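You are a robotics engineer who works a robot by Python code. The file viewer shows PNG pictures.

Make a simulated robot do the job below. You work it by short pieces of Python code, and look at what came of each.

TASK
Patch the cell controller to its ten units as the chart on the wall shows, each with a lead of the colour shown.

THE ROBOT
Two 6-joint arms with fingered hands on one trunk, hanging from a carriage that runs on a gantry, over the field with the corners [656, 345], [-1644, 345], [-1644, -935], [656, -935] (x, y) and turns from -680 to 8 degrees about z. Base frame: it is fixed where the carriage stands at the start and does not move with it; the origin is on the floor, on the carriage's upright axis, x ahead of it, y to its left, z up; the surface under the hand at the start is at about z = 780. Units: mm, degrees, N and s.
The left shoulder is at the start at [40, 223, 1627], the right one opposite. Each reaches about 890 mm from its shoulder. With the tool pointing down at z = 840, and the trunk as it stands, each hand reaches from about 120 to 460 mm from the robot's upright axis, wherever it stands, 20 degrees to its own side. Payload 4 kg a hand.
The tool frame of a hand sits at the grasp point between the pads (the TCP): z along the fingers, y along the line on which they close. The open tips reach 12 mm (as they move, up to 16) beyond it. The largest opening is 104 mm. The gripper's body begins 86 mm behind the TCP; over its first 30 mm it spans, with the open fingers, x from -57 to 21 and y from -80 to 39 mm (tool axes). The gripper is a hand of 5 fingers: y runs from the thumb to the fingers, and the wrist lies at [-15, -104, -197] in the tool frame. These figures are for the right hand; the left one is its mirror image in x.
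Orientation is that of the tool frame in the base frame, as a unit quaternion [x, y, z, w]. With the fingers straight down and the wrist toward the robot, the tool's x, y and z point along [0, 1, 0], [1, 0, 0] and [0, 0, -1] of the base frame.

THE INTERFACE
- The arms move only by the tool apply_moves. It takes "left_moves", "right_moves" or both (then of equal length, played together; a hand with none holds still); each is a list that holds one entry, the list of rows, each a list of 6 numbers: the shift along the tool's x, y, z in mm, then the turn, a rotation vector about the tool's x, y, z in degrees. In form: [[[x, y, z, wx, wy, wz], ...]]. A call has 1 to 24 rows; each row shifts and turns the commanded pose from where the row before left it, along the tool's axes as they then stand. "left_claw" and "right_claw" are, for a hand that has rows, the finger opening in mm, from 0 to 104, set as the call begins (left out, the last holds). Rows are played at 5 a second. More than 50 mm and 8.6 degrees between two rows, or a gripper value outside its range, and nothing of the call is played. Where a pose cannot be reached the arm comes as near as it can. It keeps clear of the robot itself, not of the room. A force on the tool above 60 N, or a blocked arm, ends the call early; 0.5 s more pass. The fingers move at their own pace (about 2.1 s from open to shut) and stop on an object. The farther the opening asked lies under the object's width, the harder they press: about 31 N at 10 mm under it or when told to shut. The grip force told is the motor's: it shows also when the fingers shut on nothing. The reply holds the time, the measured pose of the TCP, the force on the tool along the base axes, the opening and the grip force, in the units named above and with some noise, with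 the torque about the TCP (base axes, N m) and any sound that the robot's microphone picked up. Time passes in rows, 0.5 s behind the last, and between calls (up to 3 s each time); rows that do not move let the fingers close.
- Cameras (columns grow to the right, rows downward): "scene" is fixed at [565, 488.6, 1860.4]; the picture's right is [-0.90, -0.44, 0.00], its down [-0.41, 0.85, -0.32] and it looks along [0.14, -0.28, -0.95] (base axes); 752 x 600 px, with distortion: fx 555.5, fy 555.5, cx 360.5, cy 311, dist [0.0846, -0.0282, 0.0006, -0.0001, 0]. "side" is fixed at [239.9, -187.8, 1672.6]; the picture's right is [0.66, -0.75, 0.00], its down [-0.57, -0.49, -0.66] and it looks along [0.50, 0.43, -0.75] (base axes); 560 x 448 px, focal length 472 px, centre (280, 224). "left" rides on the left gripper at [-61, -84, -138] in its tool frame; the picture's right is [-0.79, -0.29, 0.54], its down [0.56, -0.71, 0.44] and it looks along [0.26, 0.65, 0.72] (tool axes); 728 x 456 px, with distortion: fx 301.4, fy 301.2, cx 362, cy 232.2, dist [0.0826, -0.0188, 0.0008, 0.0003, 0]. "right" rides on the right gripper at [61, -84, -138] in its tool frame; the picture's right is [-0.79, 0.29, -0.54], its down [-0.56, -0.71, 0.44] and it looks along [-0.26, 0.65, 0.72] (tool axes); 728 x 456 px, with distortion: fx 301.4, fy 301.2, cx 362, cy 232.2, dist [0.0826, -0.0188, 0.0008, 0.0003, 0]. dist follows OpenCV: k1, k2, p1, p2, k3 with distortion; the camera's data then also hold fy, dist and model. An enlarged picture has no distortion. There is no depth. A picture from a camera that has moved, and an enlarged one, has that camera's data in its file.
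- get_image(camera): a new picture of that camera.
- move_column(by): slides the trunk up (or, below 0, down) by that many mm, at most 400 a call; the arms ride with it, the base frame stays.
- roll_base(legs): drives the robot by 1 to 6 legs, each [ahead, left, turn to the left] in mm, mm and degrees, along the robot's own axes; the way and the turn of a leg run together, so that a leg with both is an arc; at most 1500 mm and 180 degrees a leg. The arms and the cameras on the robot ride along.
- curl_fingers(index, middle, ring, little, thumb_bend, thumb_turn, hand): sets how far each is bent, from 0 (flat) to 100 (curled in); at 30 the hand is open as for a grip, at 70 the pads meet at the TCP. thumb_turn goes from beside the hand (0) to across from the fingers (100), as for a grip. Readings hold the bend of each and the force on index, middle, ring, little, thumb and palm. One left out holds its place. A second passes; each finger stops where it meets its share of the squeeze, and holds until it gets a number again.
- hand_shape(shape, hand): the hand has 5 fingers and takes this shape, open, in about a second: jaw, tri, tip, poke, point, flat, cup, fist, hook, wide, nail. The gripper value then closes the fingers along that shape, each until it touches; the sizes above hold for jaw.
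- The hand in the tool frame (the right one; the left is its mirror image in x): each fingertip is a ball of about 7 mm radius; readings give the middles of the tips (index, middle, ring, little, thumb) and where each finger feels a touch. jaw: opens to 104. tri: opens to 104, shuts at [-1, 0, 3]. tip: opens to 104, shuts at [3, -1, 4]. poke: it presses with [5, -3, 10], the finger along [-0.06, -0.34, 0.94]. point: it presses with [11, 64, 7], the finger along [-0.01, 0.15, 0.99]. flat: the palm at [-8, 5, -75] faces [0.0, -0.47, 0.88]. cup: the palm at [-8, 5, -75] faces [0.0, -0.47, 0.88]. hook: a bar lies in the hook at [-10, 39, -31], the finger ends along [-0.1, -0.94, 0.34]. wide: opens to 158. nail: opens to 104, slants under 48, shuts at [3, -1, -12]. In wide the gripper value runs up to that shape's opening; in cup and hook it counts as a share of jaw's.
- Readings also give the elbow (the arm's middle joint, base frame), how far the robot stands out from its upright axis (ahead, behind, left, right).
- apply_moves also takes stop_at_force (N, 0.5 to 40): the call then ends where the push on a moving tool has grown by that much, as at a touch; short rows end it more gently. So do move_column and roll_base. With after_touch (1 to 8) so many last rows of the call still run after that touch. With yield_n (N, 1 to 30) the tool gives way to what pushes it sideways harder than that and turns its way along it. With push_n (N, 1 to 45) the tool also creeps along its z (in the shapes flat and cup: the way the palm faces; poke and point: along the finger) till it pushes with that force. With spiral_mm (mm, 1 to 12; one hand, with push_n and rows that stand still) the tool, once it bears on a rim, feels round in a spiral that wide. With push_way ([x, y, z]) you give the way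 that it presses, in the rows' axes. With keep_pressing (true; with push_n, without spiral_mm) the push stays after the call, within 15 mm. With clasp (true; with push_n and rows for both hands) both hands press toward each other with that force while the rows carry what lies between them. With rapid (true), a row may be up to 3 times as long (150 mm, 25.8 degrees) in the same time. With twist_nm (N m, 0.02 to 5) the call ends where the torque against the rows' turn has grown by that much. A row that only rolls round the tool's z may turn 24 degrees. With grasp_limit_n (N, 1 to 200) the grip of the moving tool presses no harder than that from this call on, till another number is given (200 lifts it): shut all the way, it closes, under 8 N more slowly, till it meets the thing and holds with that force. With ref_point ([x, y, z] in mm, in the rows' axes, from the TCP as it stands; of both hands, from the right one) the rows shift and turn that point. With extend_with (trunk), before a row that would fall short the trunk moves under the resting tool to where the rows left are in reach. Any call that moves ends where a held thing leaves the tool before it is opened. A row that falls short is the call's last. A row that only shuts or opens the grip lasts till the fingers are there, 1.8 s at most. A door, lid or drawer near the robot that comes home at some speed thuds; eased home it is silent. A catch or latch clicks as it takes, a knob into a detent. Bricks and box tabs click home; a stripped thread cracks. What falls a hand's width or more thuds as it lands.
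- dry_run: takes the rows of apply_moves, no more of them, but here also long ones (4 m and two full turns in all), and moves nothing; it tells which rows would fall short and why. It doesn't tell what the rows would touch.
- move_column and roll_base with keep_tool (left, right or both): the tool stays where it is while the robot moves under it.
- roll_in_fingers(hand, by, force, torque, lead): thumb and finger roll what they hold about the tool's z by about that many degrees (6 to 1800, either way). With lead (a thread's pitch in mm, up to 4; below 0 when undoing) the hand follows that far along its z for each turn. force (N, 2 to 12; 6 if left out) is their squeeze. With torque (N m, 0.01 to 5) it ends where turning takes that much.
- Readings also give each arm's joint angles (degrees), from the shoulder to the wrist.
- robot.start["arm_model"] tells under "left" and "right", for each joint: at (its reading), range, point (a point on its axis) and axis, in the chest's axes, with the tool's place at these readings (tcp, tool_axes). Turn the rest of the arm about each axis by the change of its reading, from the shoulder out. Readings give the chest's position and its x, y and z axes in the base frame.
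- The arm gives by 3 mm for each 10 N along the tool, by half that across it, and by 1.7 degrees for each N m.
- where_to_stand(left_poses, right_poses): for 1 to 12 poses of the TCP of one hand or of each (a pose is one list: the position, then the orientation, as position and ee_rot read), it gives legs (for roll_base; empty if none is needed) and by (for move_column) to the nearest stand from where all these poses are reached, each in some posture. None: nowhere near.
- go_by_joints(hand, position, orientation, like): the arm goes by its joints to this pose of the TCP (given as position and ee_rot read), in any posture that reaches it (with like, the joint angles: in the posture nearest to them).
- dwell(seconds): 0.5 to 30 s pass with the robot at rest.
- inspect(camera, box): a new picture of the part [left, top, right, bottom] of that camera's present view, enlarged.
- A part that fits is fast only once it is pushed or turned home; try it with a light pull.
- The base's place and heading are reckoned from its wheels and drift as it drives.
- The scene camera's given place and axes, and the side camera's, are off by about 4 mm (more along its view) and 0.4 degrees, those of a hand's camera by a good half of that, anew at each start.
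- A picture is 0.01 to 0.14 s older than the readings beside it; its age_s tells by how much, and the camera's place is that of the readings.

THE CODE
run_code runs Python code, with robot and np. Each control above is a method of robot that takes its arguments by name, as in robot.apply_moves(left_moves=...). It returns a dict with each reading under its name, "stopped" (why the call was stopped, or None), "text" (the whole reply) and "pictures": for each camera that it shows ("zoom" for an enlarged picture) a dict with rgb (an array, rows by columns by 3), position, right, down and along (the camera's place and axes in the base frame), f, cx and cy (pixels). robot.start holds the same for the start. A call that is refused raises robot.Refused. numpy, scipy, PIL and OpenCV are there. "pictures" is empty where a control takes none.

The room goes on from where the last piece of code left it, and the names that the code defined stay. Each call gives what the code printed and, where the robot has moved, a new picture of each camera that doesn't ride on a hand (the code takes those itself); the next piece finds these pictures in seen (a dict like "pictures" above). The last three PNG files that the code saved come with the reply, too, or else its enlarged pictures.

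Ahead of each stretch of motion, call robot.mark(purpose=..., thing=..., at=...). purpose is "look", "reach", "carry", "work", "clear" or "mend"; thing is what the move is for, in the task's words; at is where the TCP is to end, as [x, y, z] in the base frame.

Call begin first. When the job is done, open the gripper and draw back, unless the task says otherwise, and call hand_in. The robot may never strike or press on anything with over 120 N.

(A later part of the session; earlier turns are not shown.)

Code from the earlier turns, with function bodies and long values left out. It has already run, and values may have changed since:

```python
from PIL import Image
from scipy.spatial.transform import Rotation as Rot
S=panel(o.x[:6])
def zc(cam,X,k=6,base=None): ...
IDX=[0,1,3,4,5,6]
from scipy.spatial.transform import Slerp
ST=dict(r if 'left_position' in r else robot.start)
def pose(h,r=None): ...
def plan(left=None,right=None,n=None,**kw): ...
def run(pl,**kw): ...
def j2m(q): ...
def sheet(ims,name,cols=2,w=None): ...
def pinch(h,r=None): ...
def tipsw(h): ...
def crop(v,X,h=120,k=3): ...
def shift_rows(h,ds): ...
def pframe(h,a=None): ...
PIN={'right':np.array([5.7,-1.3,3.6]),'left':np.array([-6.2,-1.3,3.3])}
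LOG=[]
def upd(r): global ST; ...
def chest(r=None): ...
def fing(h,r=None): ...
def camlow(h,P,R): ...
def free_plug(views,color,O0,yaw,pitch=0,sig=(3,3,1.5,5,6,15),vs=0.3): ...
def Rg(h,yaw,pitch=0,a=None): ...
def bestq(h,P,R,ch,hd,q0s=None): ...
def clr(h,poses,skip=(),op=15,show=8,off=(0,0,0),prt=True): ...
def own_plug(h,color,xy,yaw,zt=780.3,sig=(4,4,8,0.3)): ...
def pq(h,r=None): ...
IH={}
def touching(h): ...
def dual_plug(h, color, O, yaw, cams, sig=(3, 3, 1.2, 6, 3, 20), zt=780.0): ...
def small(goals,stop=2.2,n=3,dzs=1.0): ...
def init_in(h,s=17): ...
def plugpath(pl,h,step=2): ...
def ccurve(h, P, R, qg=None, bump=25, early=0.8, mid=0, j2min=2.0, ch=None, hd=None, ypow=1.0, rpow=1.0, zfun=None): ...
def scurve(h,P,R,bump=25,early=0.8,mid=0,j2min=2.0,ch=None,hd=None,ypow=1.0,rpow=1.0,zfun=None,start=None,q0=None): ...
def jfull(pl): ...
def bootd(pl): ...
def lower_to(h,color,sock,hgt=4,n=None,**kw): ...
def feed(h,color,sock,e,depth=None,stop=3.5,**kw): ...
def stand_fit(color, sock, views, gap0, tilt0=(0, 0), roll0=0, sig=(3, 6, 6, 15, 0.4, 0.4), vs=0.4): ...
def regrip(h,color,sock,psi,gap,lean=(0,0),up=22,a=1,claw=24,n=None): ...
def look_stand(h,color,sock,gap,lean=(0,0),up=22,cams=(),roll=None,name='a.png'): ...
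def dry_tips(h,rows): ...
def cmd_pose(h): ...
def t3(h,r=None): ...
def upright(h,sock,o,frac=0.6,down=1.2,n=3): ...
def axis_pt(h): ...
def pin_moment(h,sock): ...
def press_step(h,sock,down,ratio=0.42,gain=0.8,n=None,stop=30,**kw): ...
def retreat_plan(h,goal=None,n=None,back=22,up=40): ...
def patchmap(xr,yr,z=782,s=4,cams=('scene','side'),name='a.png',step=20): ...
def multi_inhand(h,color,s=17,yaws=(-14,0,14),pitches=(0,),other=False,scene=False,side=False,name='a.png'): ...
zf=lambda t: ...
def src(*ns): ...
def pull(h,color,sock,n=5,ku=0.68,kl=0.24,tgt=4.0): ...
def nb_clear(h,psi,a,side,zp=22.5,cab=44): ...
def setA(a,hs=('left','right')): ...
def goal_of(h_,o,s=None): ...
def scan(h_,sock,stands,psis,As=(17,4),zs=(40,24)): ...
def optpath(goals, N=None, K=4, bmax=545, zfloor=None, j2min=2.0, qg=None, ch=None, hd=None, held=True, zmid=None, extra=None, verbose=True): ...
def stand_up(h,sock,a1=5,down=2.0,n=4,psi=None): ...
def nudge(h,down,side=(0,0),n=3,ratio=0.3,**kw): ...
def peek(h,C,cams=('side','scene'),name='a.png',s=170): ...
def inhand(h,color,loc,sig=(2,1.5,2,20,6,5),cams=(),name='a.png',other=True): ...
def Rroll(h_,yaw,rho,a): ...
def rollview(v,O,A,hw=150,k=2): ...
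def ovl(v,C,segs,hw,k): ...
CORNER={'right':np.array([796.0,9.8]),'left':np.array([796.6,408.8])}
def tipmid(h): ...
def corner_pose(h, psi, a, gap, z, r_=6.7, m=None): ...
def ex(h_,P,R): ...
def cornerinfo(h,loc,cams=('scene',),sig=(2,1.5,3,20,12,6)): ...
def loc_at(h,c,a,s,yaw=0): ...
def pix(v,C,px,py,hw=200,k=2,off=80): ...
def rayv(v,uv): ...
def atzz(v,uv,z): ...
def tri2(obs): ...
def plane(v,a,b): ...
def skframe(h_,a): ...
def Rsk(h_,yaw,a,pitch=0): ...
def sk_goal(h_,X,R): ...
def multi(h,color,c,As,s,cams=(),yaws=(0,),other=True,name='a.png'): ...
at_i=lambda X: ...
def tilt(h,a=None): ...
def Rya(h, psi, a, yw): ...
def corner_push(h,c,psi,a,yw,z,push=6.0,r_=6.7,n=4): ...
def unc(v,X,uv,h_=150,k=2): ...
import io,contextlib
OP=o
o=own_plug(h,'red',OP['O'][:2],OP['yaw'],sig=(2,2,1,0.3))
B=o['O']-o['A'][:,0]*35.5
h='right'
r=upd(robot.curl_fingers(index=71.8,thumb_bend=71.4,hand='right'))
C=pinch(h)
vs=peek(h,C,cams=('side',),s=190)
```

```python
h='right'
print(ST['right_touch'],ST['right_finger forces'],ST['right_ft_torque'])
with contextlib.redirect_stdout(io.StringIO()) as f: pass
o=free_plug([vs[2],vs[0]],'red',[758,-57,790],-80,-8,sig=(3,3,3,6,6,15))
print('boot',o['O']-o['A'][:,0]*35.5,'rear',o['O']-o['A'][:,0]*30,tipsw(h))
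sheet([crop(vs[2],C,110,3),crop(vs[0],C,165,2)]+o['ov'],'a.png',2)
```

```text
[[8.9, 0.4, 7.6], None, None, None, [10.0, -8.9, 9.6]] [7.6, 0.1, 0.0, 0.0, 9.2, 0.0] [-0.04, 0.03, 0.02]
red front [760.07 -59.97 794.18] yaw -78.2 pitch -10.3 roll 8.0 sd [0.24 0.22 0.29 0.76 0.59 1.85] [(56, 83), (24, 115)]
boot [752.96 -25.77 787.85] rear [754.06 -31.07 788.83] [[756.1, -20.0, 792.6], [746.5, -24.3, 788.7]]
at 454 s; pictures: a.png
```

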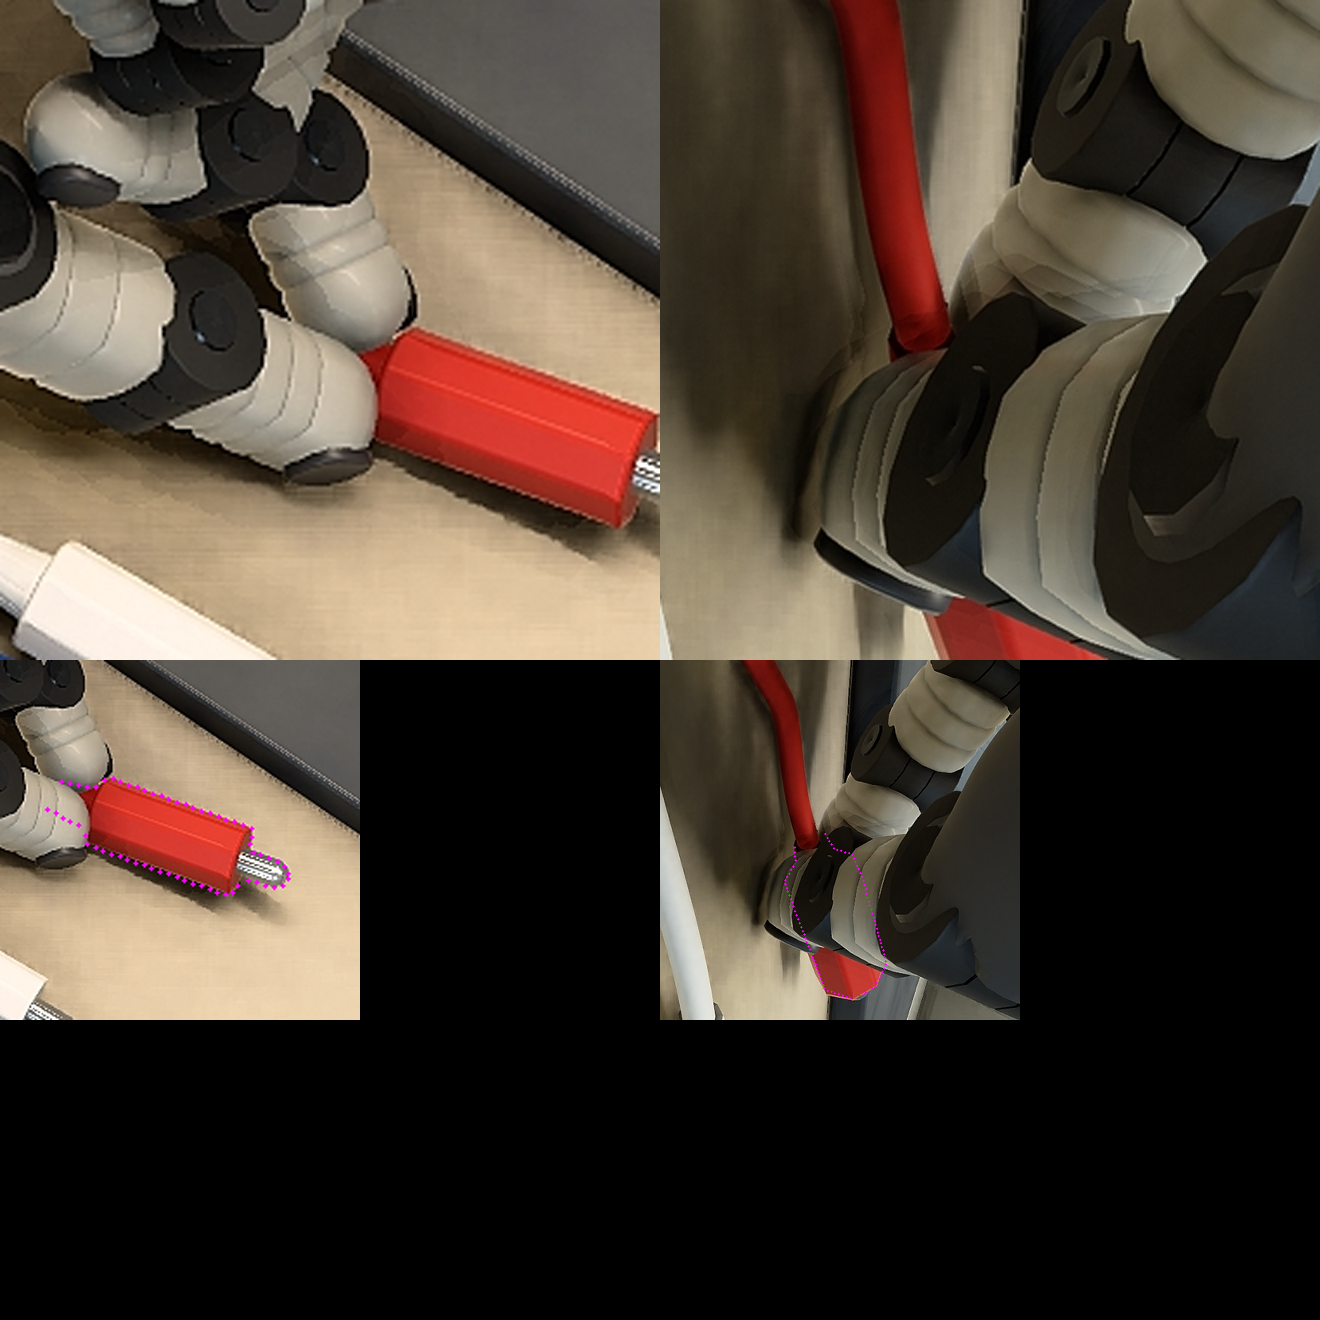

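```python
h='right'
robot.mark(purpose='carry',thing='red plug',at=[float(v) for v in pose(h)[0]+[0,0,5]])
r=upd(robot.apply_moves(right_moves=shift_rows(h,[[0,0,2.5],[-0.5,0,3]]))); pq(h); tilt(h); print(r['right_bend'],r.get('right_touch'))
C=pinch(h); vs=peek(h,C,cams=('side',),s=190)
o=free_plug([vs[2],vs[0]],'red',[760,-59,795],-78,-5,sig=(3,3,4,6,8,15))
print('boot',o['O']-o['A'][:,0]*35.5,'rear',o['O']-o['A'][:,0]*30,tipsw(h))
sheet([crop(vs[2],C,110,3),crop(vs[0],C,165,2)],'a.png',2)
```

```text
right t 455.2 w 0.0 ff 0.1 0.1 F [-0.5, -0.1, 0.7] tips [[5.6, 11.4, 5.3], [5.0, -0.5, 2.4]]  pinch [752.8 -23.7 794. ] stopped in row 2 (right hand): the held thing left the tool; the commanded pose is now the measured one 
   no pinch
[66.0, 93.0, 100.0, 100.0, 70.0, 100.0] None
red front [761.   -62.65 790.52] yaw -84.5 pitch -5.8 roll -1.3 sd [0.21 0.22 0.28 0.55 0.29 1.96] [(63, 82), (70, 123)]
boot [757.58 -27.5  786.91] rear [758.11 -32.95 787.47] [[765.5, -21.9, 793.4], [753.4, -22.9, 795.3]]
at 455 s; pictures: scene, side, a.png
```

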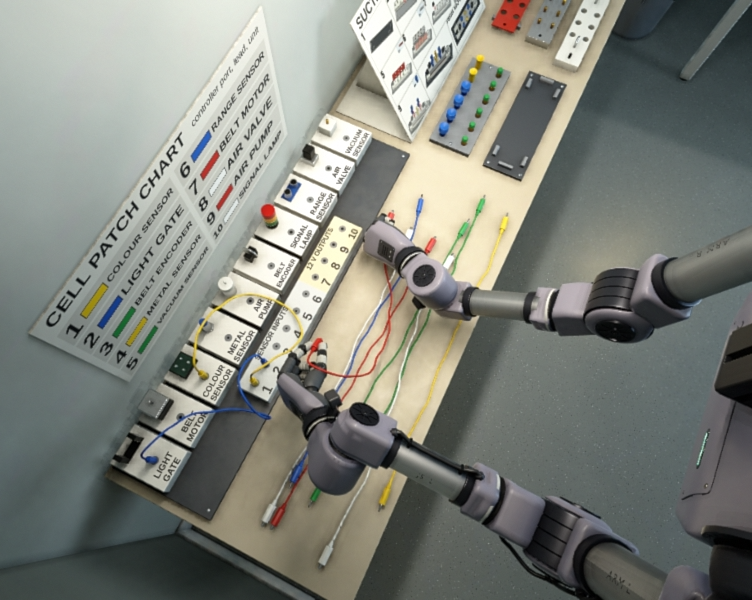

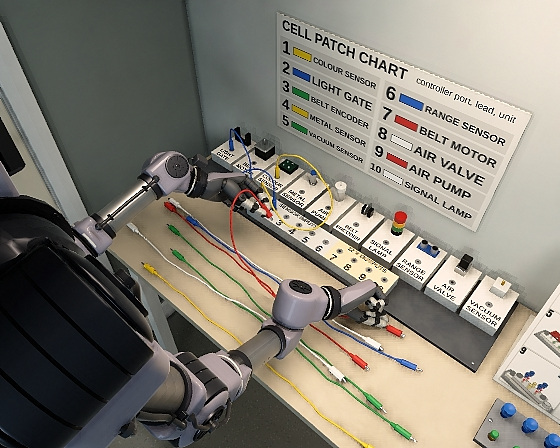

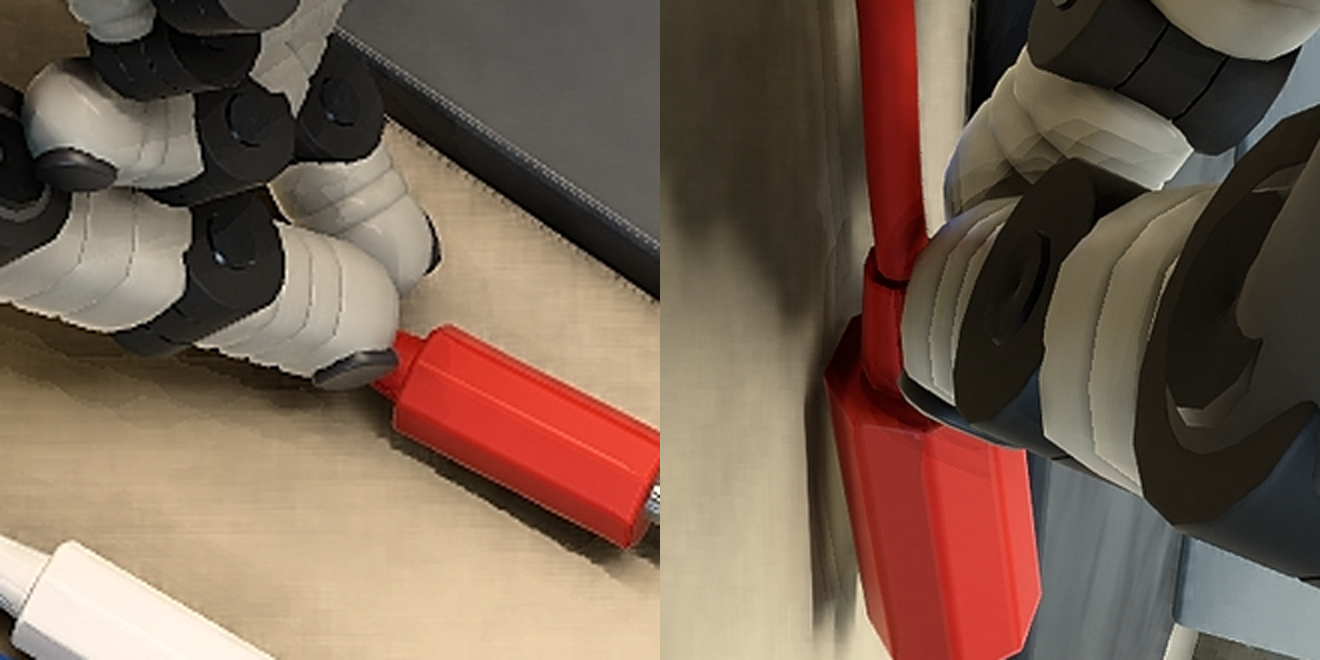

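```python
h='right'
robot.mark(purpose='mend',thing='red plug, try the pinch force',at=[float(v) for v in pose(h)[0]])
r=upd(robot.curl_fingers(thumb_bend=80,hand='right')); pq(h); print(r['right_bend'],r['right_grip_force'],r.get('right_touch'))
for i,e in enumerate(LOG):
    for h_ in ('left','right'):
        if e[h_+'_shape']=='fingers' and e[h_+'_finger forces'][4]>8.5: print(i,h_,e[h_+'_bend'],e[h_+'_finger forces'],e[h_+'_force'])
Image.new('RGB',(8,8)).save('a.png')
```

```text
right t 456.1 w 0.0 ff 0.0 0.0 F [1.1, -1.0, 0.5] tips [[5.6, 11.4, 5.3], [6.6, 1.2, -0.1]]  pinch [752.7 -24.1 793.8]  
[65.0, 93.0, 100.0, 100.0, 73.0, 99.0] 0.0 None
18 left [64.0, 93.0, 95.0, 96.0, 68.0, 97.0] [8.8, 0.1, 0.0, 0.0, 8.9, 0.0] [0.3, -0.8, 0.3]
19 left [64.0, 93.0, 95.0, 96.0, 68.0, 97.0] [9.0, 0.0, 0.0, 0.0, 8.9, 0.0] [-0.7, -0.8, -0.1]
20 left [64.0, 93.0, 95.0, 96.0, 68.0, 97.0] [8.9, 0.0, 0.0, 0.0, 8.9, 0.0] [0.4, 0.0, -0.2]
21 left [64.0, 93.0, 95.0, 96.0, 73.0, 97.0] [8.8, 0.0, 0.0, 0.0, 9.0, 0.0] [0.1, 0.1, -0.6]
22 left [64.0, 93.0, 95.0, 96.0, 73.0, 97.0] [8.9, 0.0, 0.0, 0.0, 8.8, 0.0] [-0.3, 0.0, -0.1]
23 left [64.0, 93.0, 95.0, 96.0, 73.0, 97.0] [8.9, 0.1, 0.0, 0.0, 8.9, 0.1] [-0.4, -0.5, 0.1]
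24 left [64.0, 93.0, 95.0, 96.0, 73.0, 97.0] [9.0, 0.1, 0.1, 0.1, 8.8, 0.0] [0.2, 0.4, 0.2]
25 left [64.0, 93.0, 95.0, 96.0, 73.0, 97.0] [8.9, 0.1, 0.1, 0.0, 8.8, 0.1] [-0.8, 0.0, 0.2]
26 left [64.0, 93.0, 95.0, 96.0, 73.0, 97.0] [8.9, 0.0, 0.0, 0.0, 8.9, 0.0] [0.1, -0.1, 0.1]
27 left [64.0, 93.0, 95.0, 96.0, 73.0, 97.0] [8.8, 0.0, 0.0, 0.0, 8.9, 0.1] [-0.9, -0.2, 0.1]
28 left [64.0, 93.0, 95.0, 96.0, 73.0, 97.0] [8.9, 0.0, 0.0, 0.0, 8.8, 0.0] [0.0, 0.2, 0.6]
29 left [64.0, 93.0, 95.0, 96.0, 73.0, 97.0] [8.8, 0.1, 0.0, 0.1, 8.8, 0.0] [-0.7, 0.8, 0.3]
30 left [64.0, 93.0, 95.0, 96.0, 73.0, 97.0] [8.9, 0.0, 0.0, 0.0, 8.9, 0.1] [-0.1, -0.1, -0.5]
31 left [64.0, 93.0, 95.0, 96.0, 73.0, 97.0] [8.8, 0.1, 0.0, 0.1, 8.8, 0.0] [-0.3, -0.5, 0.4]
32 left [64.0, 93.0, 95.0, 96.0, 73.0, 97.0] [9.0, 0.1, 0.0, 0.1, 8.9, 0.0] [-0.4, 0.0, -0.1]
33 left [63.0, 93.0, 95.0, 96.0, 73.0, 98.0] [8.9, 0.0, 0.0, 0.0, 8.9, 0.0] [-0.7, -0.2, -0.1]
34 left [63.0, 93.0, 95.0, 96.0, 73.0, 98.0] [9.0, 0.1, 0.0, 0.1, 9.0, 0.1] [-0.5, 0.0, 0.0]
35 left [63.0, 93.0, 95.0, 96.0, 73.0, 98.0] [8.9, 0.0, 0.0, 0.0, 9.0, 0.0] [0.0, 0.6, -0.7]
36 left [63.0, 93.0, 95.0, 96.0, 73.0, 97.0] [9.4, 0.0, 0.1, 0.0, 9.7, 0.0] [-0.6, 0.0, 2.0]
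37 left [62.0, 93.0, 95.0, 96.0, 74.0, 97.0] [9.7, 0.0, 0.1, 0.0, 9.3, 0.1] [0.9, 0.0, 2.0]
77 left [64.0, 62.0, 95.0, 96.0, 74.0, 100.0] [11.5, 0.0, 0.0, 0.0, 11.3, 0.1] [-0.6, -0.4, -0.6]
78 left [64.0, 62.0, 95.0, 96.0, 74.0, 99.0] [11.4, 0.0, 0.0, 0.0, 11.4, 0.1] [0.2, -0.3, -0.3]
79 left [64.0, 62.0, 95.0, 96.0, 74.0, 99.0] [11.4, 0.1, 0.1, 0.0, 11.4, 0.0] [0.2, 0.3, -0.4]
80 left [63.0, 62.0, 95.0, 96.0, 74.0, 98.0] [11.6, 0.1, 0.1, 0.0, 11.5, 0.0] [0.3, 0.1, 3.9]
120 left [71.0, 93.0, 95.0, 96.0, 70.0, 97.0] [12.3, 0.1, 0.0, 0.0, 13.6, 0.0] [-2.1, 0.7, 4.8]
121 left [71.0, 93.0, 95.0, 96.0, 70.0, 98.0] [12.4, 0.0, 0.0, 0.1, 13.3, 0.0] [-1.6, 0.5, 4.0]
121 right [71.0, 93.0, 95.0, 96.0, 69.0, 99.0] [12.9, 0.0, 0.0, 0.0, 12.2, 0.0] [-0.8, 0.1, 0.1]
122 right [71.0, 93.0, 95.0, 96.0, 69.0, 100.0] [12.5, 0.1, 0.0, 0.0, 12.1, 0.1] [0.3, 0.2, 2.9]
158 right [64.0, 93.0, 95.0, 96.0, 70.0, 98.0] [9.1, 0.1, 0.1, 0.0, 9.7, 0.1] [0.4, -0.6, 1.2]
159 right [64.0, 93.0, 95.0, 96.0, 69.0, 98.0] [9.3, 0.0, 0.0, 0.1, 9.3, 0.0] [-0.2, -0.5, 0.2]
160 right [64.0, 93.0, 95.0, 96.0, 69.0, 98.0] [9.3, 0.0, 0.0, 0.0, 9.3, 0.0] [0.4, 0.8, 0.1]
161 right [63.0, 93.0, 95.0, 96.0, 69.0, 97.0] [9.1, 0.0, 0.0, 0.1, 11.0, 0.0] [-1.7, -0.6, 4.1]
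253 right [72.0, 93.0, 100.0, 100.0, 70.0, 96.0] [7.6, 0.1, 0.0, 0.0, 9.2, 0.0] [0.4, 0.4, 5.4]
at 456 s; pictures: scene, side, a.png
```

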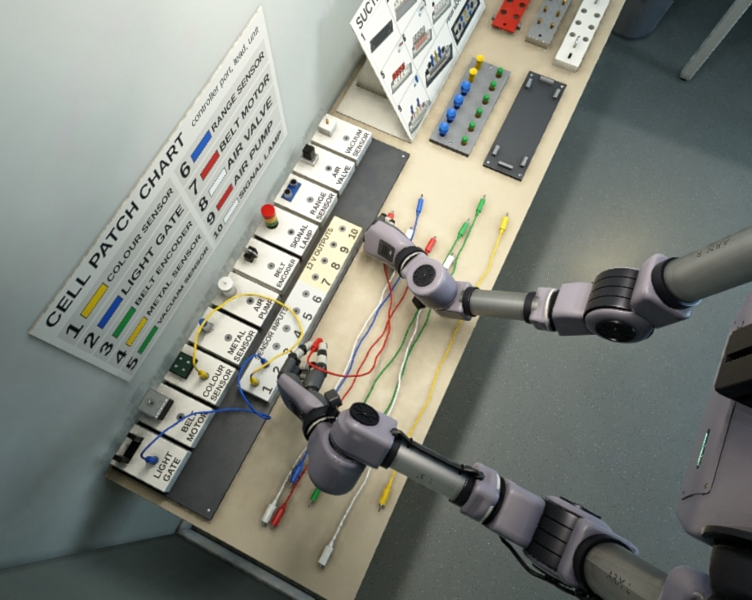

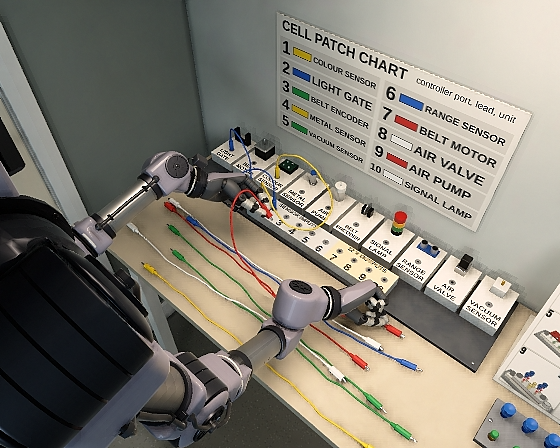

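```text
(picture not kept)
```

```python
for i,e in enumerate(LOG):
    for h_ in ('left','right'):
        p=np.array(e[h_+'_position']); R=Rot.from_quat(e[h_+'_ee_rot']).as_matrix(); P=p+R@PIN[h_]
        k=min(S,key=lambda k:np.linalg.norm(S[k][:2]-P[:2]))
        ff=e[h_+'_finger forces']
        if np.linalg.norm(S[k][:2]-P[:2])<16 and P[2]<865 and ff[4]>1 and (e[h_+'_force'][2]>1.5):
            snd=[l for l in e['text'].split('\n') if 'heard' in l or 'sound' in l]
            print(i,h_[0],k,e[h_+'_shape'][:3],'z %.1f'%P[2],'F',e[h_+'_force'],'ff',ff[0],ff[1],ff[4],'tq',e[h_+'_ft_torque'],snd or '',(e['stopped'] or '')[:50])
Image.new('RGB',(8,8)).save('a.png')
```

```text
36 l COLOUR SENSOR fin z 844.9 F [-0.6, 0.0, 2.0] ff 9.4 0.0 9.7 tq [-0.04, -0.01, 0.03]  stopped in row 9 (left hand): the force on the too
37 l COLOUR SENSOR fin z 838.7 F [0.9, 0.0, 2.0] ff 9.7 0.0 9.3 tq [0.01, -0.06, 0.04]  stopped in row 9 (left hand): the force on the too
42 l COLOUR SENSOR fin z 847.6 F [-0.2, -4.4, 1.9] ff 4.2 0.1 7.7 tq [-0.02, 0.02, -0.01]  
52 l COLOUR SENSOR tri z 844.6 F [-1.1, -0.7, 3.6] ff 13.4 19.3 23.0 tq [0.08, -0.02, 0.03]  stopped in row 10 (left hand): the force on the to
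80 l p1 fin z 843.3 F [0.3, 0.1, 3.9] ff 11.6 0.1 11.5 tq [-0.02, -0.03, 0.0]  
83 l p1 tri z 848.3 F [-8.5, -3.7, 25.9] ff 14.9 16.7 36.0 tq [0.03, 0.1, 0.0]  
84 l p1 tri z 848.5 F [-0.3, -0.8, 21.5] ff 16.3 17.1 31.4 tq [0.03, 0.0, 0.03]  
85 l p1 tri z 841.3 F [-1.7, -1.2, 20.9] ff 18.5 20.0 30.9 tq [0.1, -0.01, -0.01]  
86 l p1 tri z 841.3 F [0.3, 0.0, 8.5] ff 18.8 19.6 27.3 tq [0.1, -0.02, 0.02]  
89 l p1 tri z 859.6 F [-7.3, -5.3, 19.2] ff 0.0 0.1 28.3 tq [0.03, 0.01, -0.01]  
90 l p1 tri z 858.4 F [-4.7, -3.8, 22.3] ff 0.0 15.1 23.6 tq [0.05, 0.07, 0.02]  
98 l p1 tri z 840.9 F [-4.9, -3.0, 16.7] ff 17.4 10.9 29.0 tq [-0.05, -0.06, -0.01]  
135 l LIGHT GATE fin z 844.8 F [0.3, -0.2, 1.6] ff 5.4 0.1 4.6 tq [-0.06, 0.03, -0.02]  
140 l LIGHT GATE tri z 852.3 F [0.9, -0.2, 4.8] ff 5.8 7.2 9.2 tq [0.01, 0.03, 0.01]  
141 l LIGHT GATE tri z 846.3 F [-0.3, 0.1, 13.9] ff 17.7 24.7 30.0 tq [0.1, -0.09, -0.01]  
142 l LIGHT GATE tri z 839.8 F [2.1, 1.5, 18.8] ff 18.5 27.4 28.1 tq [0.18, -0.19, 0.05] ['heard: snap'] 
143 l LIGHT GATE tri z 841.8 F [-3.0, -1.6, 2.2] ff 14.5 15.9 15.7 tq [0.08, 0.01, 0.0]  
161 r p2 fin z 845.2 F [-1.7, -0.6, 4.1] ff 9.1 0.0 11.0 tq [0.05, 0.02, 0.06]  
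164 r p2 tri z 847.4 F [-3.7, -0.8, 17.2] ff 17.5 17.2 37.3 tq [0.0, -0.03, 0.02]  
165 r p2 tri z 846.4 F [-3.0, 0.3, 28.7] ff 21.0 21.1 38.9 tq [0.02, -0.12, 0.01]  
166 r p2 tri z 840.7 F [5.6, 0.1, 16.3] ff 22.0 26.4 30.8 tq [-0.04, -0.26, -0.02] ['heard: snap'] 
190 r p9 fin z 846.5 F [0.7, 0.3, 2.1] ff 4.5 0.0 4.8 tq [0.05, 0.01, 0.02]  
191 r p9 fin z 843.9 F [0.8, 0.4, 2.4] ff 4.4 0.1 4.0 tq [0.01, 0.0, -0.02]
at 456 s; pictures: a.png
```

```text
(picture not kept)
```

```python
h='right'
robot.mark(purpose='reach',thing='red plug',at=[float(v) for v in pose(h)[0]+[3,-18,-5]])
r=upd(robot.curl_fingers(index=63,thumb_bend=63,thumb_turn=95.4,hand='right')); fing(h)
C=np.array([759,-45,787.]); vs=peek(h,C,cams=('side',),s=190)
o2=free_plug([vs[2]],'red',[759,-61,786.8],-85,0,sig=(4,4,0.2,5,0.3,15))
o=own_plug(h,'red',o2['O'][:2],o2['yaw'],sig=(2.5,2.5,2,0.3)); OP=o
sheet(o['ov']+o2['ov'],'a.png',3)
```

```text
right bend [63.0, 93.0, 100.0, 100.0, 64.0, 97.0] tips [7.3, 16.4, 3.7] [4.9, -17.5, 3.8] ff 0.0 0.0 w 18.7 grip 0.0 F [0.2, 0.2, 0.4] touch [] tipsw [[769.7, -18.8, 792.8], [737.3, -28.7, 794.1]] 
red front [757.3  -67.08 786.79] yaw -81.9 pitch -0.0 roll -5.5 sd [0.17 0.22 0.2  0.42 0.3  2.8 ] [(74, 84)]
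right own view: front [758.5  -67.71 786.86] mid [755.97 -50.9 ] yaw -81.5 sd [0.59 0.87 0.44 0.22] [(32, 113)]
at 457 s; pictures: scene, side, a.png
```

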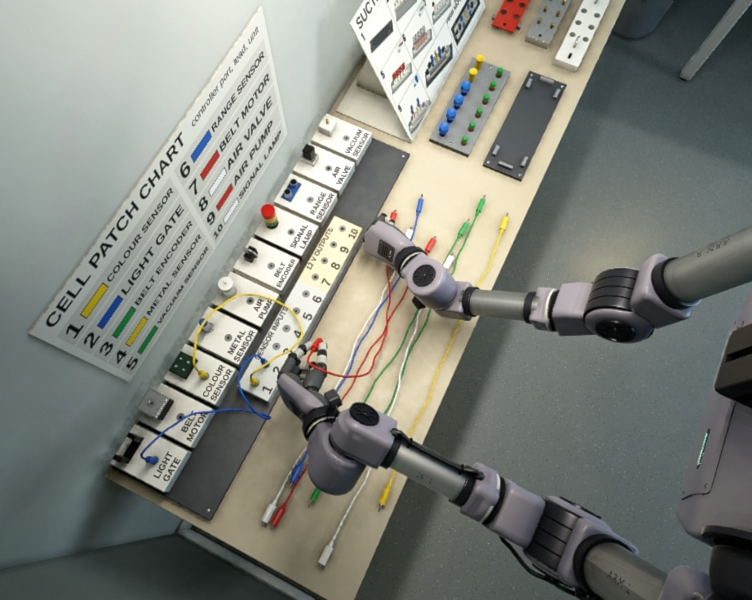

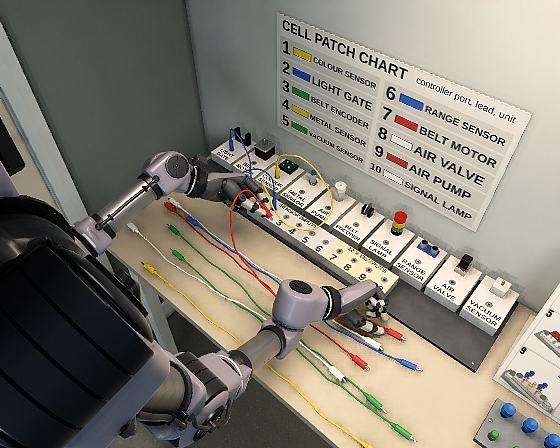

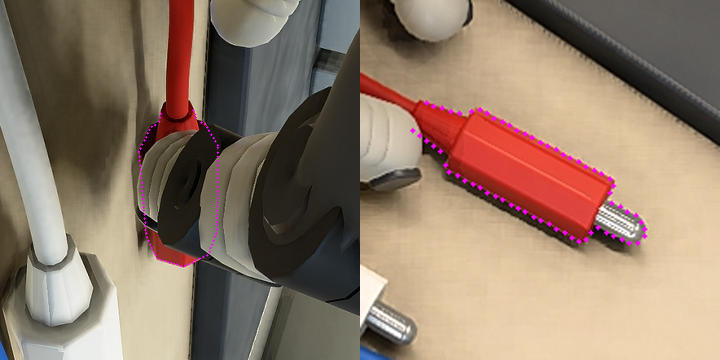

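```python
h='right'
setA(27,('right',)); R=Rg(h,-79,0); M=np.array([754.8,-50.8,788.3]); m=np.array([6.2,-0.6,3.7])
P=M-R@(m-PIN[h])
pl=plan(right=[((pinch(h)+P)/2+[0,0,0.5],Slerp([0,1],Rot.from_matrix(np.array([pose(h)[1],R])))(0.5).as_matrix()),(P,R)],n=5)
jfull(pl); clr(h,pl[h],op=18,show=8); print(camlow(h,P,R))
robot.mark(purpose='reach',thing='red plug',at=[float(v) for v in pl[h][-1][0]])
r=run(pl); fing(h)
o=own_plug(h,'red',OP['O'][:2],OP['yaw'],sig=(2,2,2,0.3)); print('tips mid',np.mean(tipsw(h),axis=0)); sheet(o['ov']+[crop(zc('side',M,6),M,180,1)],'a.png',2)
```

```text
right 5 rows; end q [  12.   -5.   39. -110.  -40.   53.] j2 margin 3.8 err 0.0 min|q6| 35 max joint step 2 row max 7 mm 1.8 deg
   right clear: L3r/tIP 1 @4, table/ttip 2 @4, plate/iPIP 2 @4, ctrl/iPIP 3 @0
(array([630.95,  84.64, 803.41]), np.float64(788.8206061311595))
  right bend [63.0, 93.0, 100.0, 100.0, 64.0, 97.0] tips [7.3, 16.4, 3.7] [4.9, -17.5, 3.8] ff 0.0 0.0 w 18.8 grip 0.1 F [-0.4, -0.5, -0.6] touch [] tipsw [[772.2, -46.2, 787.0], [739.4, -54.9, 788.5]] 
right own view: front [762.15 -72.01 787.87] mid [759.93 -55.16] yaw -82.5 sd [0.59 0.6  0.82 0.09] [(61, 120)]
tips mid [755.8  -50.55 787.75]
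at 458 s; pictures: scene, side, a.png
```

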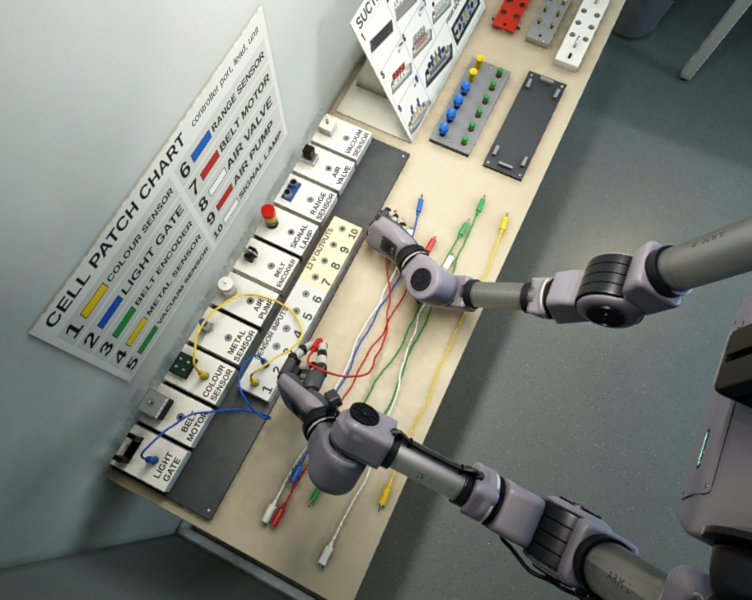

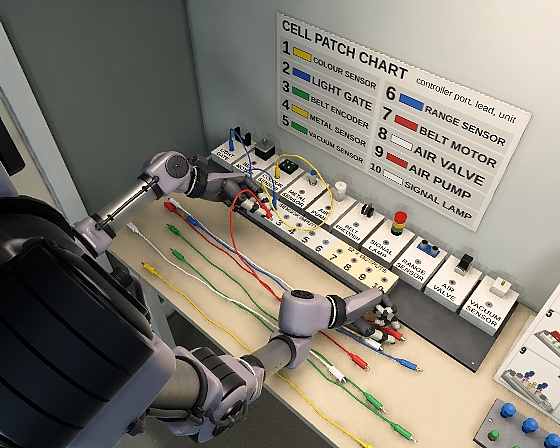

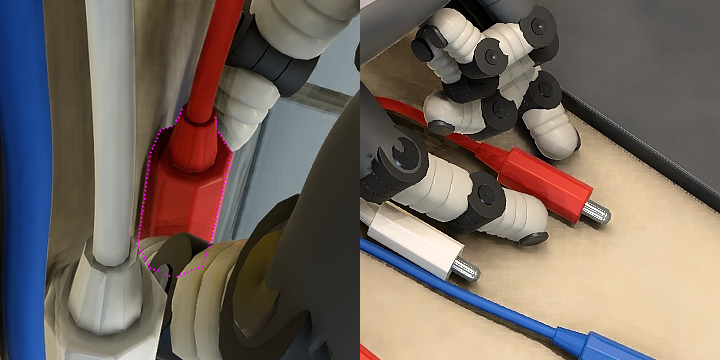

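```python
h='right'
r=upd(robot.curl_fingers(middle=69.3,hand='right')); fing(h); print(r['right_fingertips'][1])
r=upd(robot.curl_fingers(index=69.4,thumb_bend=69.0,hand='right')); pq(h); tilt(h); print(r['right_bend'],r['right_fingertips'][1],r['right_finger forces'])
C=pinch(h); vs=peek(h,C,cams=('side',),s=190)
```

```text
right bend [63.0, 79.0, 100.0, 100.0, 64.0, 97.0] tips [7.3, 16.4, 3.7] [4.9, -17.5, 3.8] ff 0.0 0.0 w 18.8 grip 0.1 F [-0.2, 0.4, 0.1] touch [] tipsw [[772.0, -46.0, 786.9], [739.2, -54.7, 788.4]] 
[-10.1, -3.2, -15.7]
  right t 460.6 w 7.7 ff 8.8 8.7 F [-0.2, -0.4, 1.6] tips [[5.6, 11.3, 4.4], [6.0, -11.6, 3.9]]  I off(up-side,axial) [-1.1  0.5] T off(up-side,axial) [-0.3  1.2] pinch [755.  -50.7 788.4]  
   outward tilt: index 14 thumb 5
[65.0, 71.0, 100.0, 100.0, 69.0, 98.0] [-10.3, 5.4, 1.0] [8.8, 0.1, 0.0, 0.0, 8.7, 0.0]
at 461 s; pictures: scene, side, a.png
```

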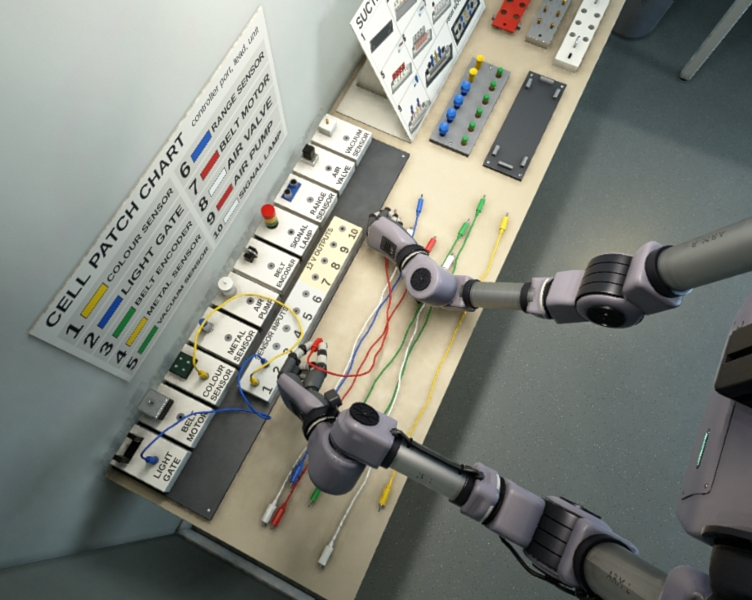

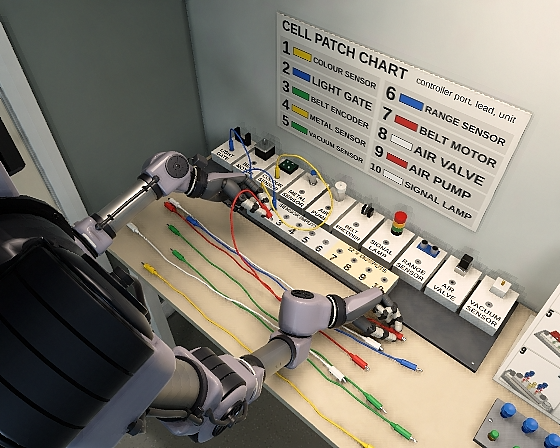

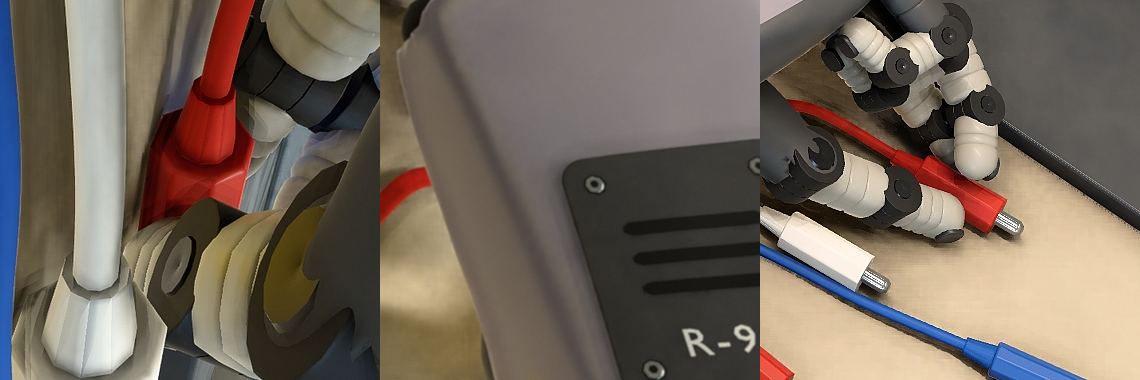

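```python
h='right'
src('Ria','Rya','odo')
m=np.array([5.8,-0.1,4.1])
for psi in (25,30,35,40):
    P,R,u=corner_pose(h,psi,12,9,818,m=m); q=bestq(h,P,R,*chest()); print(psi,np.round(q[0][IDX]),'j2 %.1f err %.1f'%(j2m(q[0]),q[1]))
    P2,R2,u=corner_pose(h,psi,12,-8,818,m=m); clr(h,[(P2-R2@PIN[h],R2)],op=7,show=10)
```

```text
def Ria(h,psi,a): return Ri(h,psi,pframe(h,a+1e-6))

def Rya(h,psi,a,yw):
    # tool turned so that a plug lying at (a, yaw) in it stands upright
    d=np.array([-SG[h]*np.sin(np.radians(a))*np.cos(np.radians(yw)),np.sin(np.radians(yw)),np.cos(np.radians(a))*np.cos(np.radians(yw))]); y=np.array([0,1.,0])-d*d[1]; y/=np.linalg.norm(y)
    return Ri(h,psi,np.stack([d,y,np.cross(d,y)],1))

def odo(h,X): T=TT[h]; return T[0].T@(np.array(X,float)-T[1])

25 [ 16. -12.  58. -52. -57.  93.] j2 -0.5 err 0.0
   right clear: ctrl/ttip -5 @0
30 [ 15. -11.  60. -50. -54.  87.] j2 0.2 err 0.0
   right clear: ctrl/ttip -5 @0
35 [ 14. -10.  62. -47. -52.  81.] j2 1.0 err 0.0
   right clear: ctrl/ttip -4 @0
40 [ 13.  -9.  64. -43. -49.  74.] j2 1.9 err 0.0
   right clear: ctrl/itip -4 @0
at 461 s; pictures: none, as the robot has not moved
```

```python
h='right'
PSI=37; P,R,u=corner_pose(h,PSI,12,10,818,m=m)
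A0=pframe(h,27); IH[h]=dict(loc=(m+A0[:,0]*17,A0)); tipl=m+A0[:,0]*26.5
pl=optpath({h:(P,R)},zmid={h:824},extra=ex)
jfull(pl); clr(h,pl[h],op=9,show=8)
print(np.array([p+R_@tipl for p,R_ in pl[h]]).round(0).astype(int).tolist())
pins=np.array([p+R_@tipl for p,R_ in pl[h]]); ok=pins[1:,2].min()>787
if ok:
    robot.mark(purpose='carry',thing='red plug, to the controller corner to seat it between three fingers',at=[float(v) for v in pl[h][-1][0]])
    r=run(pl); pq(h); tilt(h); print(r['right_fingertips'][1],r['right_finger forces'])
    o=multi('right','red',m,(20,27,34),17,cams=('scene',),yaws=(0,))
```

```text
right 14 rows; end q [ 14. -10.  63. -45. -51.  78.] j2 margin 1.4 err 0.0 min|q6| 40 max joint step 8 row max 17 mm 7.4 deg
   right clear: >8
[[762, -76, 797], [764, -74, 811], [764, -71, 821], [766, -68, 827], [768, -64, 829], [769, -60, 828], [771, -55, 826], [772, -49, 823], [773, -43, 818], [774, -35, 814], [775, -27, 808], [776, -18, 802], [777, -8, 795], [777, -3, 792]]
  right t 463.9 w 7.9 ff 8.6 8.6 F [0.0, 0.1, -0.1] tips [[5.7, 12.9, 6.4], [5.8, -10.0, 2.7]]  I off(up-side,axial) [-1.1 -1.3] T off(up-side,axial) [-0.4  1. ] pinch [781.7   2.7 819. ]  
   outward tilt: index 15 thumb 2
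[-10.0, 7.2, 2.3] [8.6, 0.1, 0.1, 0.0, 8.6, 0.0]
right x [-0.94  0.75 -1.61 -2.77  7.46 -6.75  0.54  0.52  0.18] sd [0.54 0.4  0.16 1.51 0.18 0.85 0.25 0.44 0.52] [(57, 133), (54, 122), (15, 46)] 
   tip [777.6   -0.45 793.67] dir [-0.27 -0.05 -0.96] tilt 16.2 in tool: O [ 0.12 -1.88 19.28] d [-0.44 -0.15  0.88]
   a=27 yaw -9 tips behind front [16.  11.9 16. ] tips off axis [ -0.8 -16.7  -2.4]
at 464 s; pictures: scene, side, a.png
```

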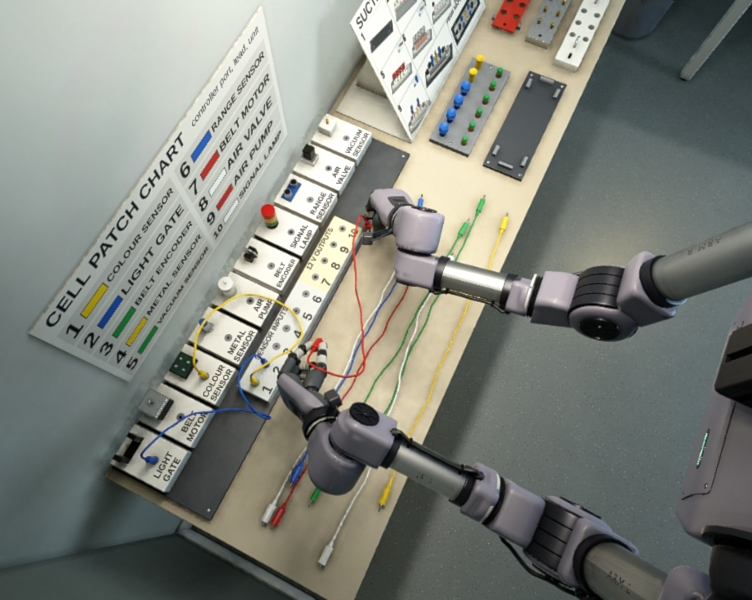

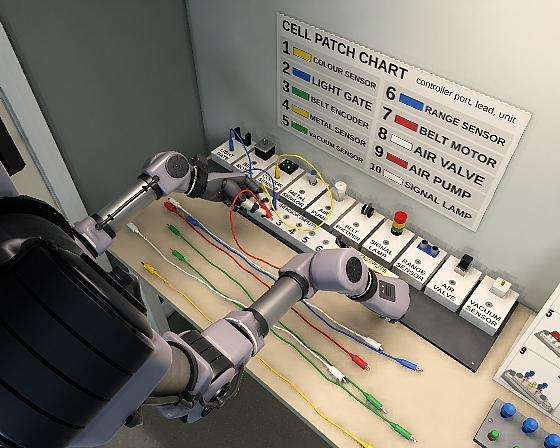

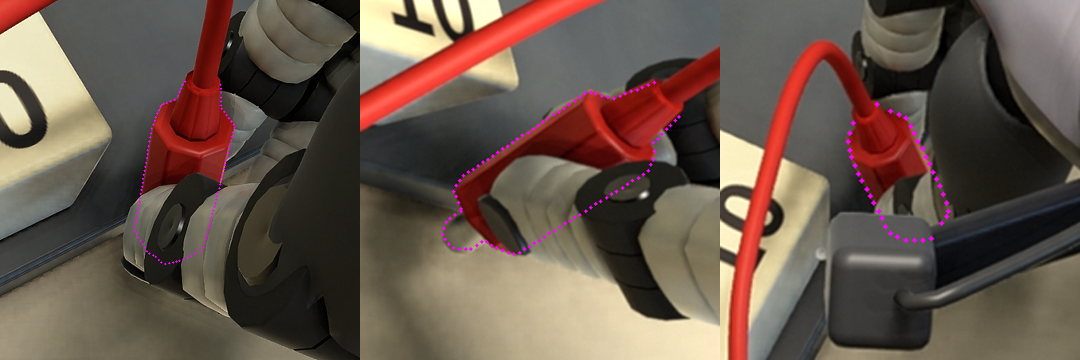

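```python
h='right'
O,A=IH[h]['loc']; c=O-A[:,0]*16; p,R=pose(h); ps=np.radians(PSI); u=np.array([np.cos(ps),np.sin(ps),0])
Cw=IH[h]['O']-IH[h]['A'][:,0]*16; X=np.r_[CORNER[h],818]-u*7.7; d=X-Cw; print(d)
robot.mark(purpose='work',thing='seat red plug between three fingers at the controller corner',at=[float(v) for v in p+d+u*8])
r=upd(robot.apply_moves(right_moves=shift_rows(h,[d*0.7,d*0.3,u*1,u*1]),stop_at_force=1.5)); pq(h); t3(h); print('moved along',((pose(h)[0]-p)@u).round(1))
PC0=pose(h)[0].copy()
if r['stopped']:
    r=upd(robot.curl_fingers(thumb_turn=100,hand='right')); pq(h); t3(h); print(r['right_bend'],r['right_finger forces'])
o=multi('right','red',c,(15,27),16,cams=('scene',),yaws=(-6,))
```

```text
[ 5.25  4.23 -0.15]
  right t 465.1 w 7.9 ff 8.7 8.7 F [-1.2, 0.0, -0.3] tips [[5.7, 12.9, 6.4], [5.8, -10.0, 2.7]]  I off(up-side,axial) [-0.5 -1.9] T off(up-side,axial) [-1.   0.9] pinch [786.1   5.7 817.6] stopped in row 4 (right hand): the force on the tool changed by as much as was asked; the commanded pose now lies on the row's line, as far along as the tool got 
   tips [[5.7, 12.9, 6.4], [-10.0, 7.2, 2.3], [5.8, -10.0, 2.7]] touch [[7.0, 7.4, 4.7], None, [6.3, -4.3, 4.2]] tq [-0.02, 0.02, 0.02]
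moved along 5.3
  right t 466.2 w 0.0 ff 0.0 0.0 F [-0.3, 0.5, 0.2] tips [[4.5, 0.1, 2.8], [-3.8, -5.4, 1.5]]  pinch [786.3   5.9 817.6]  
   tips [[4.5, 0.1, 2.8], [-9.9, 8.0, 4.4], [-3.8, -5.4, 1.5]] touch [None, None, None] tq [0.01, -0.03, -0.01]
[72.0, 69.0, 100.0, 100.0, 69.0, 100.0] [0.0, 0.0, 0.1, 0.0, 0.0, 0.0]
right x [ 1.35 -1.18 -0.09  1.3  -0.33 -4.83 -0.04 -0.29  0.19] sd [ 1.17  1.24  1.62 18.45  4.09  3.02  0.65  0.71  0.72] [(4, 137), (2, 123), (1, 52)] 
   tip [779.35   4.14 791.46] dir [-0.32 -0.01 -0.95] tilt 18.9 in tool: O [-0.48 -4.43 20.04] d [-0.45 -0.22  0.86]
   a=28 yaw -13 tips behind front [18.2 12.  14.3] tips off axis [ -3.6 -15.6 -11.5]
at 467 s; pictures: scene, side, a.png
```

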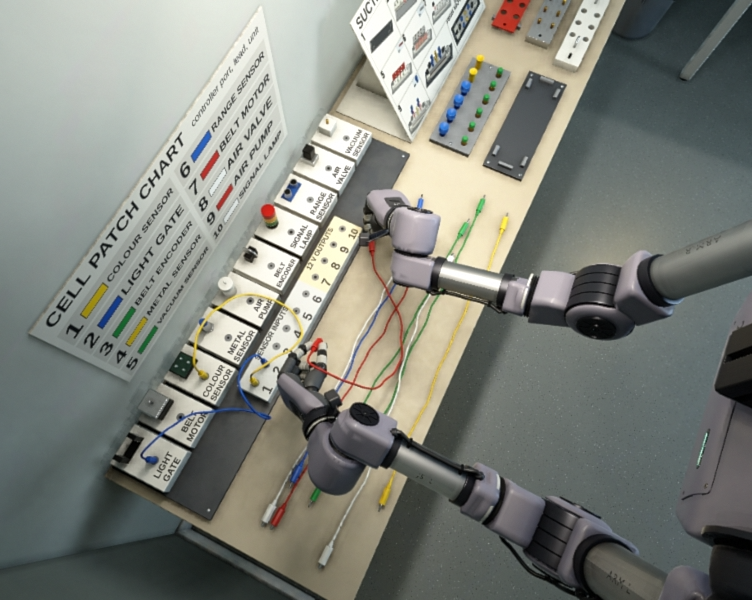

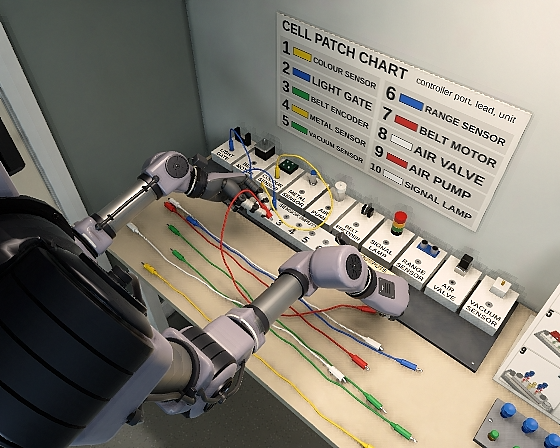

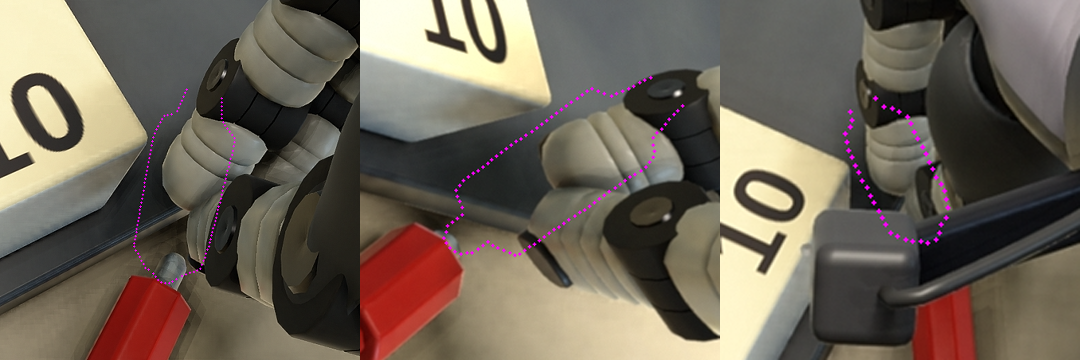

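```python
h='right'
C=np.array([765,15,787.]); vs=peek(h,C,s=200)
res=[]
for yaw in (-10,-25,-40):
  for O0 in ([775,8,786.8],[778,12,786.8]):
    with contextlib.redirect_stdout(io.StringIO()) as f: o=free_plug([vs[0],vs[1],vs[3]],'red',O0,yaw,0,sig=(5,5,0.4,8,1,15))
    res.append((sum(q[0] for q in o['q']),o,f.getvalue()))
res.sort(key=lambda t:-t[0]); 
for s_,o,t in res[:3]: print(s_,t.strip())
OP=res[0][1]; sheet(OP['ov'],'b.png',3)
M=OP['O']-OP['A'][:,0]*16.5; print(M)
```

```text
228 red front [777.16   5.83 786.52] yaw -59.5 pitch 0.9 roll -3.9 sd [0.07 0.16 0.29 0.13 0.53 0.64] [(142, 191), (52, 89), (34, 69)]
227 red front [777.14   5.85 786.52] yaw -59.5 pitch 0.9 roll -3.9 sd [0.08 0.17 0.29 0.13 0.55 0.64] [(140, 191), (53, 89), (34, 69)]
226 red front [777.18   5.8  786.58] yaw -59.5 pitch 0.8 roll -4.0 sd [0.07 0.16 0.3  0.13 0.55 0.64] [(142, 191), (51, 89), (33, 69)]
[768.79  20.05 786.79]
at 467 s; pictures: a.png, b.png
```

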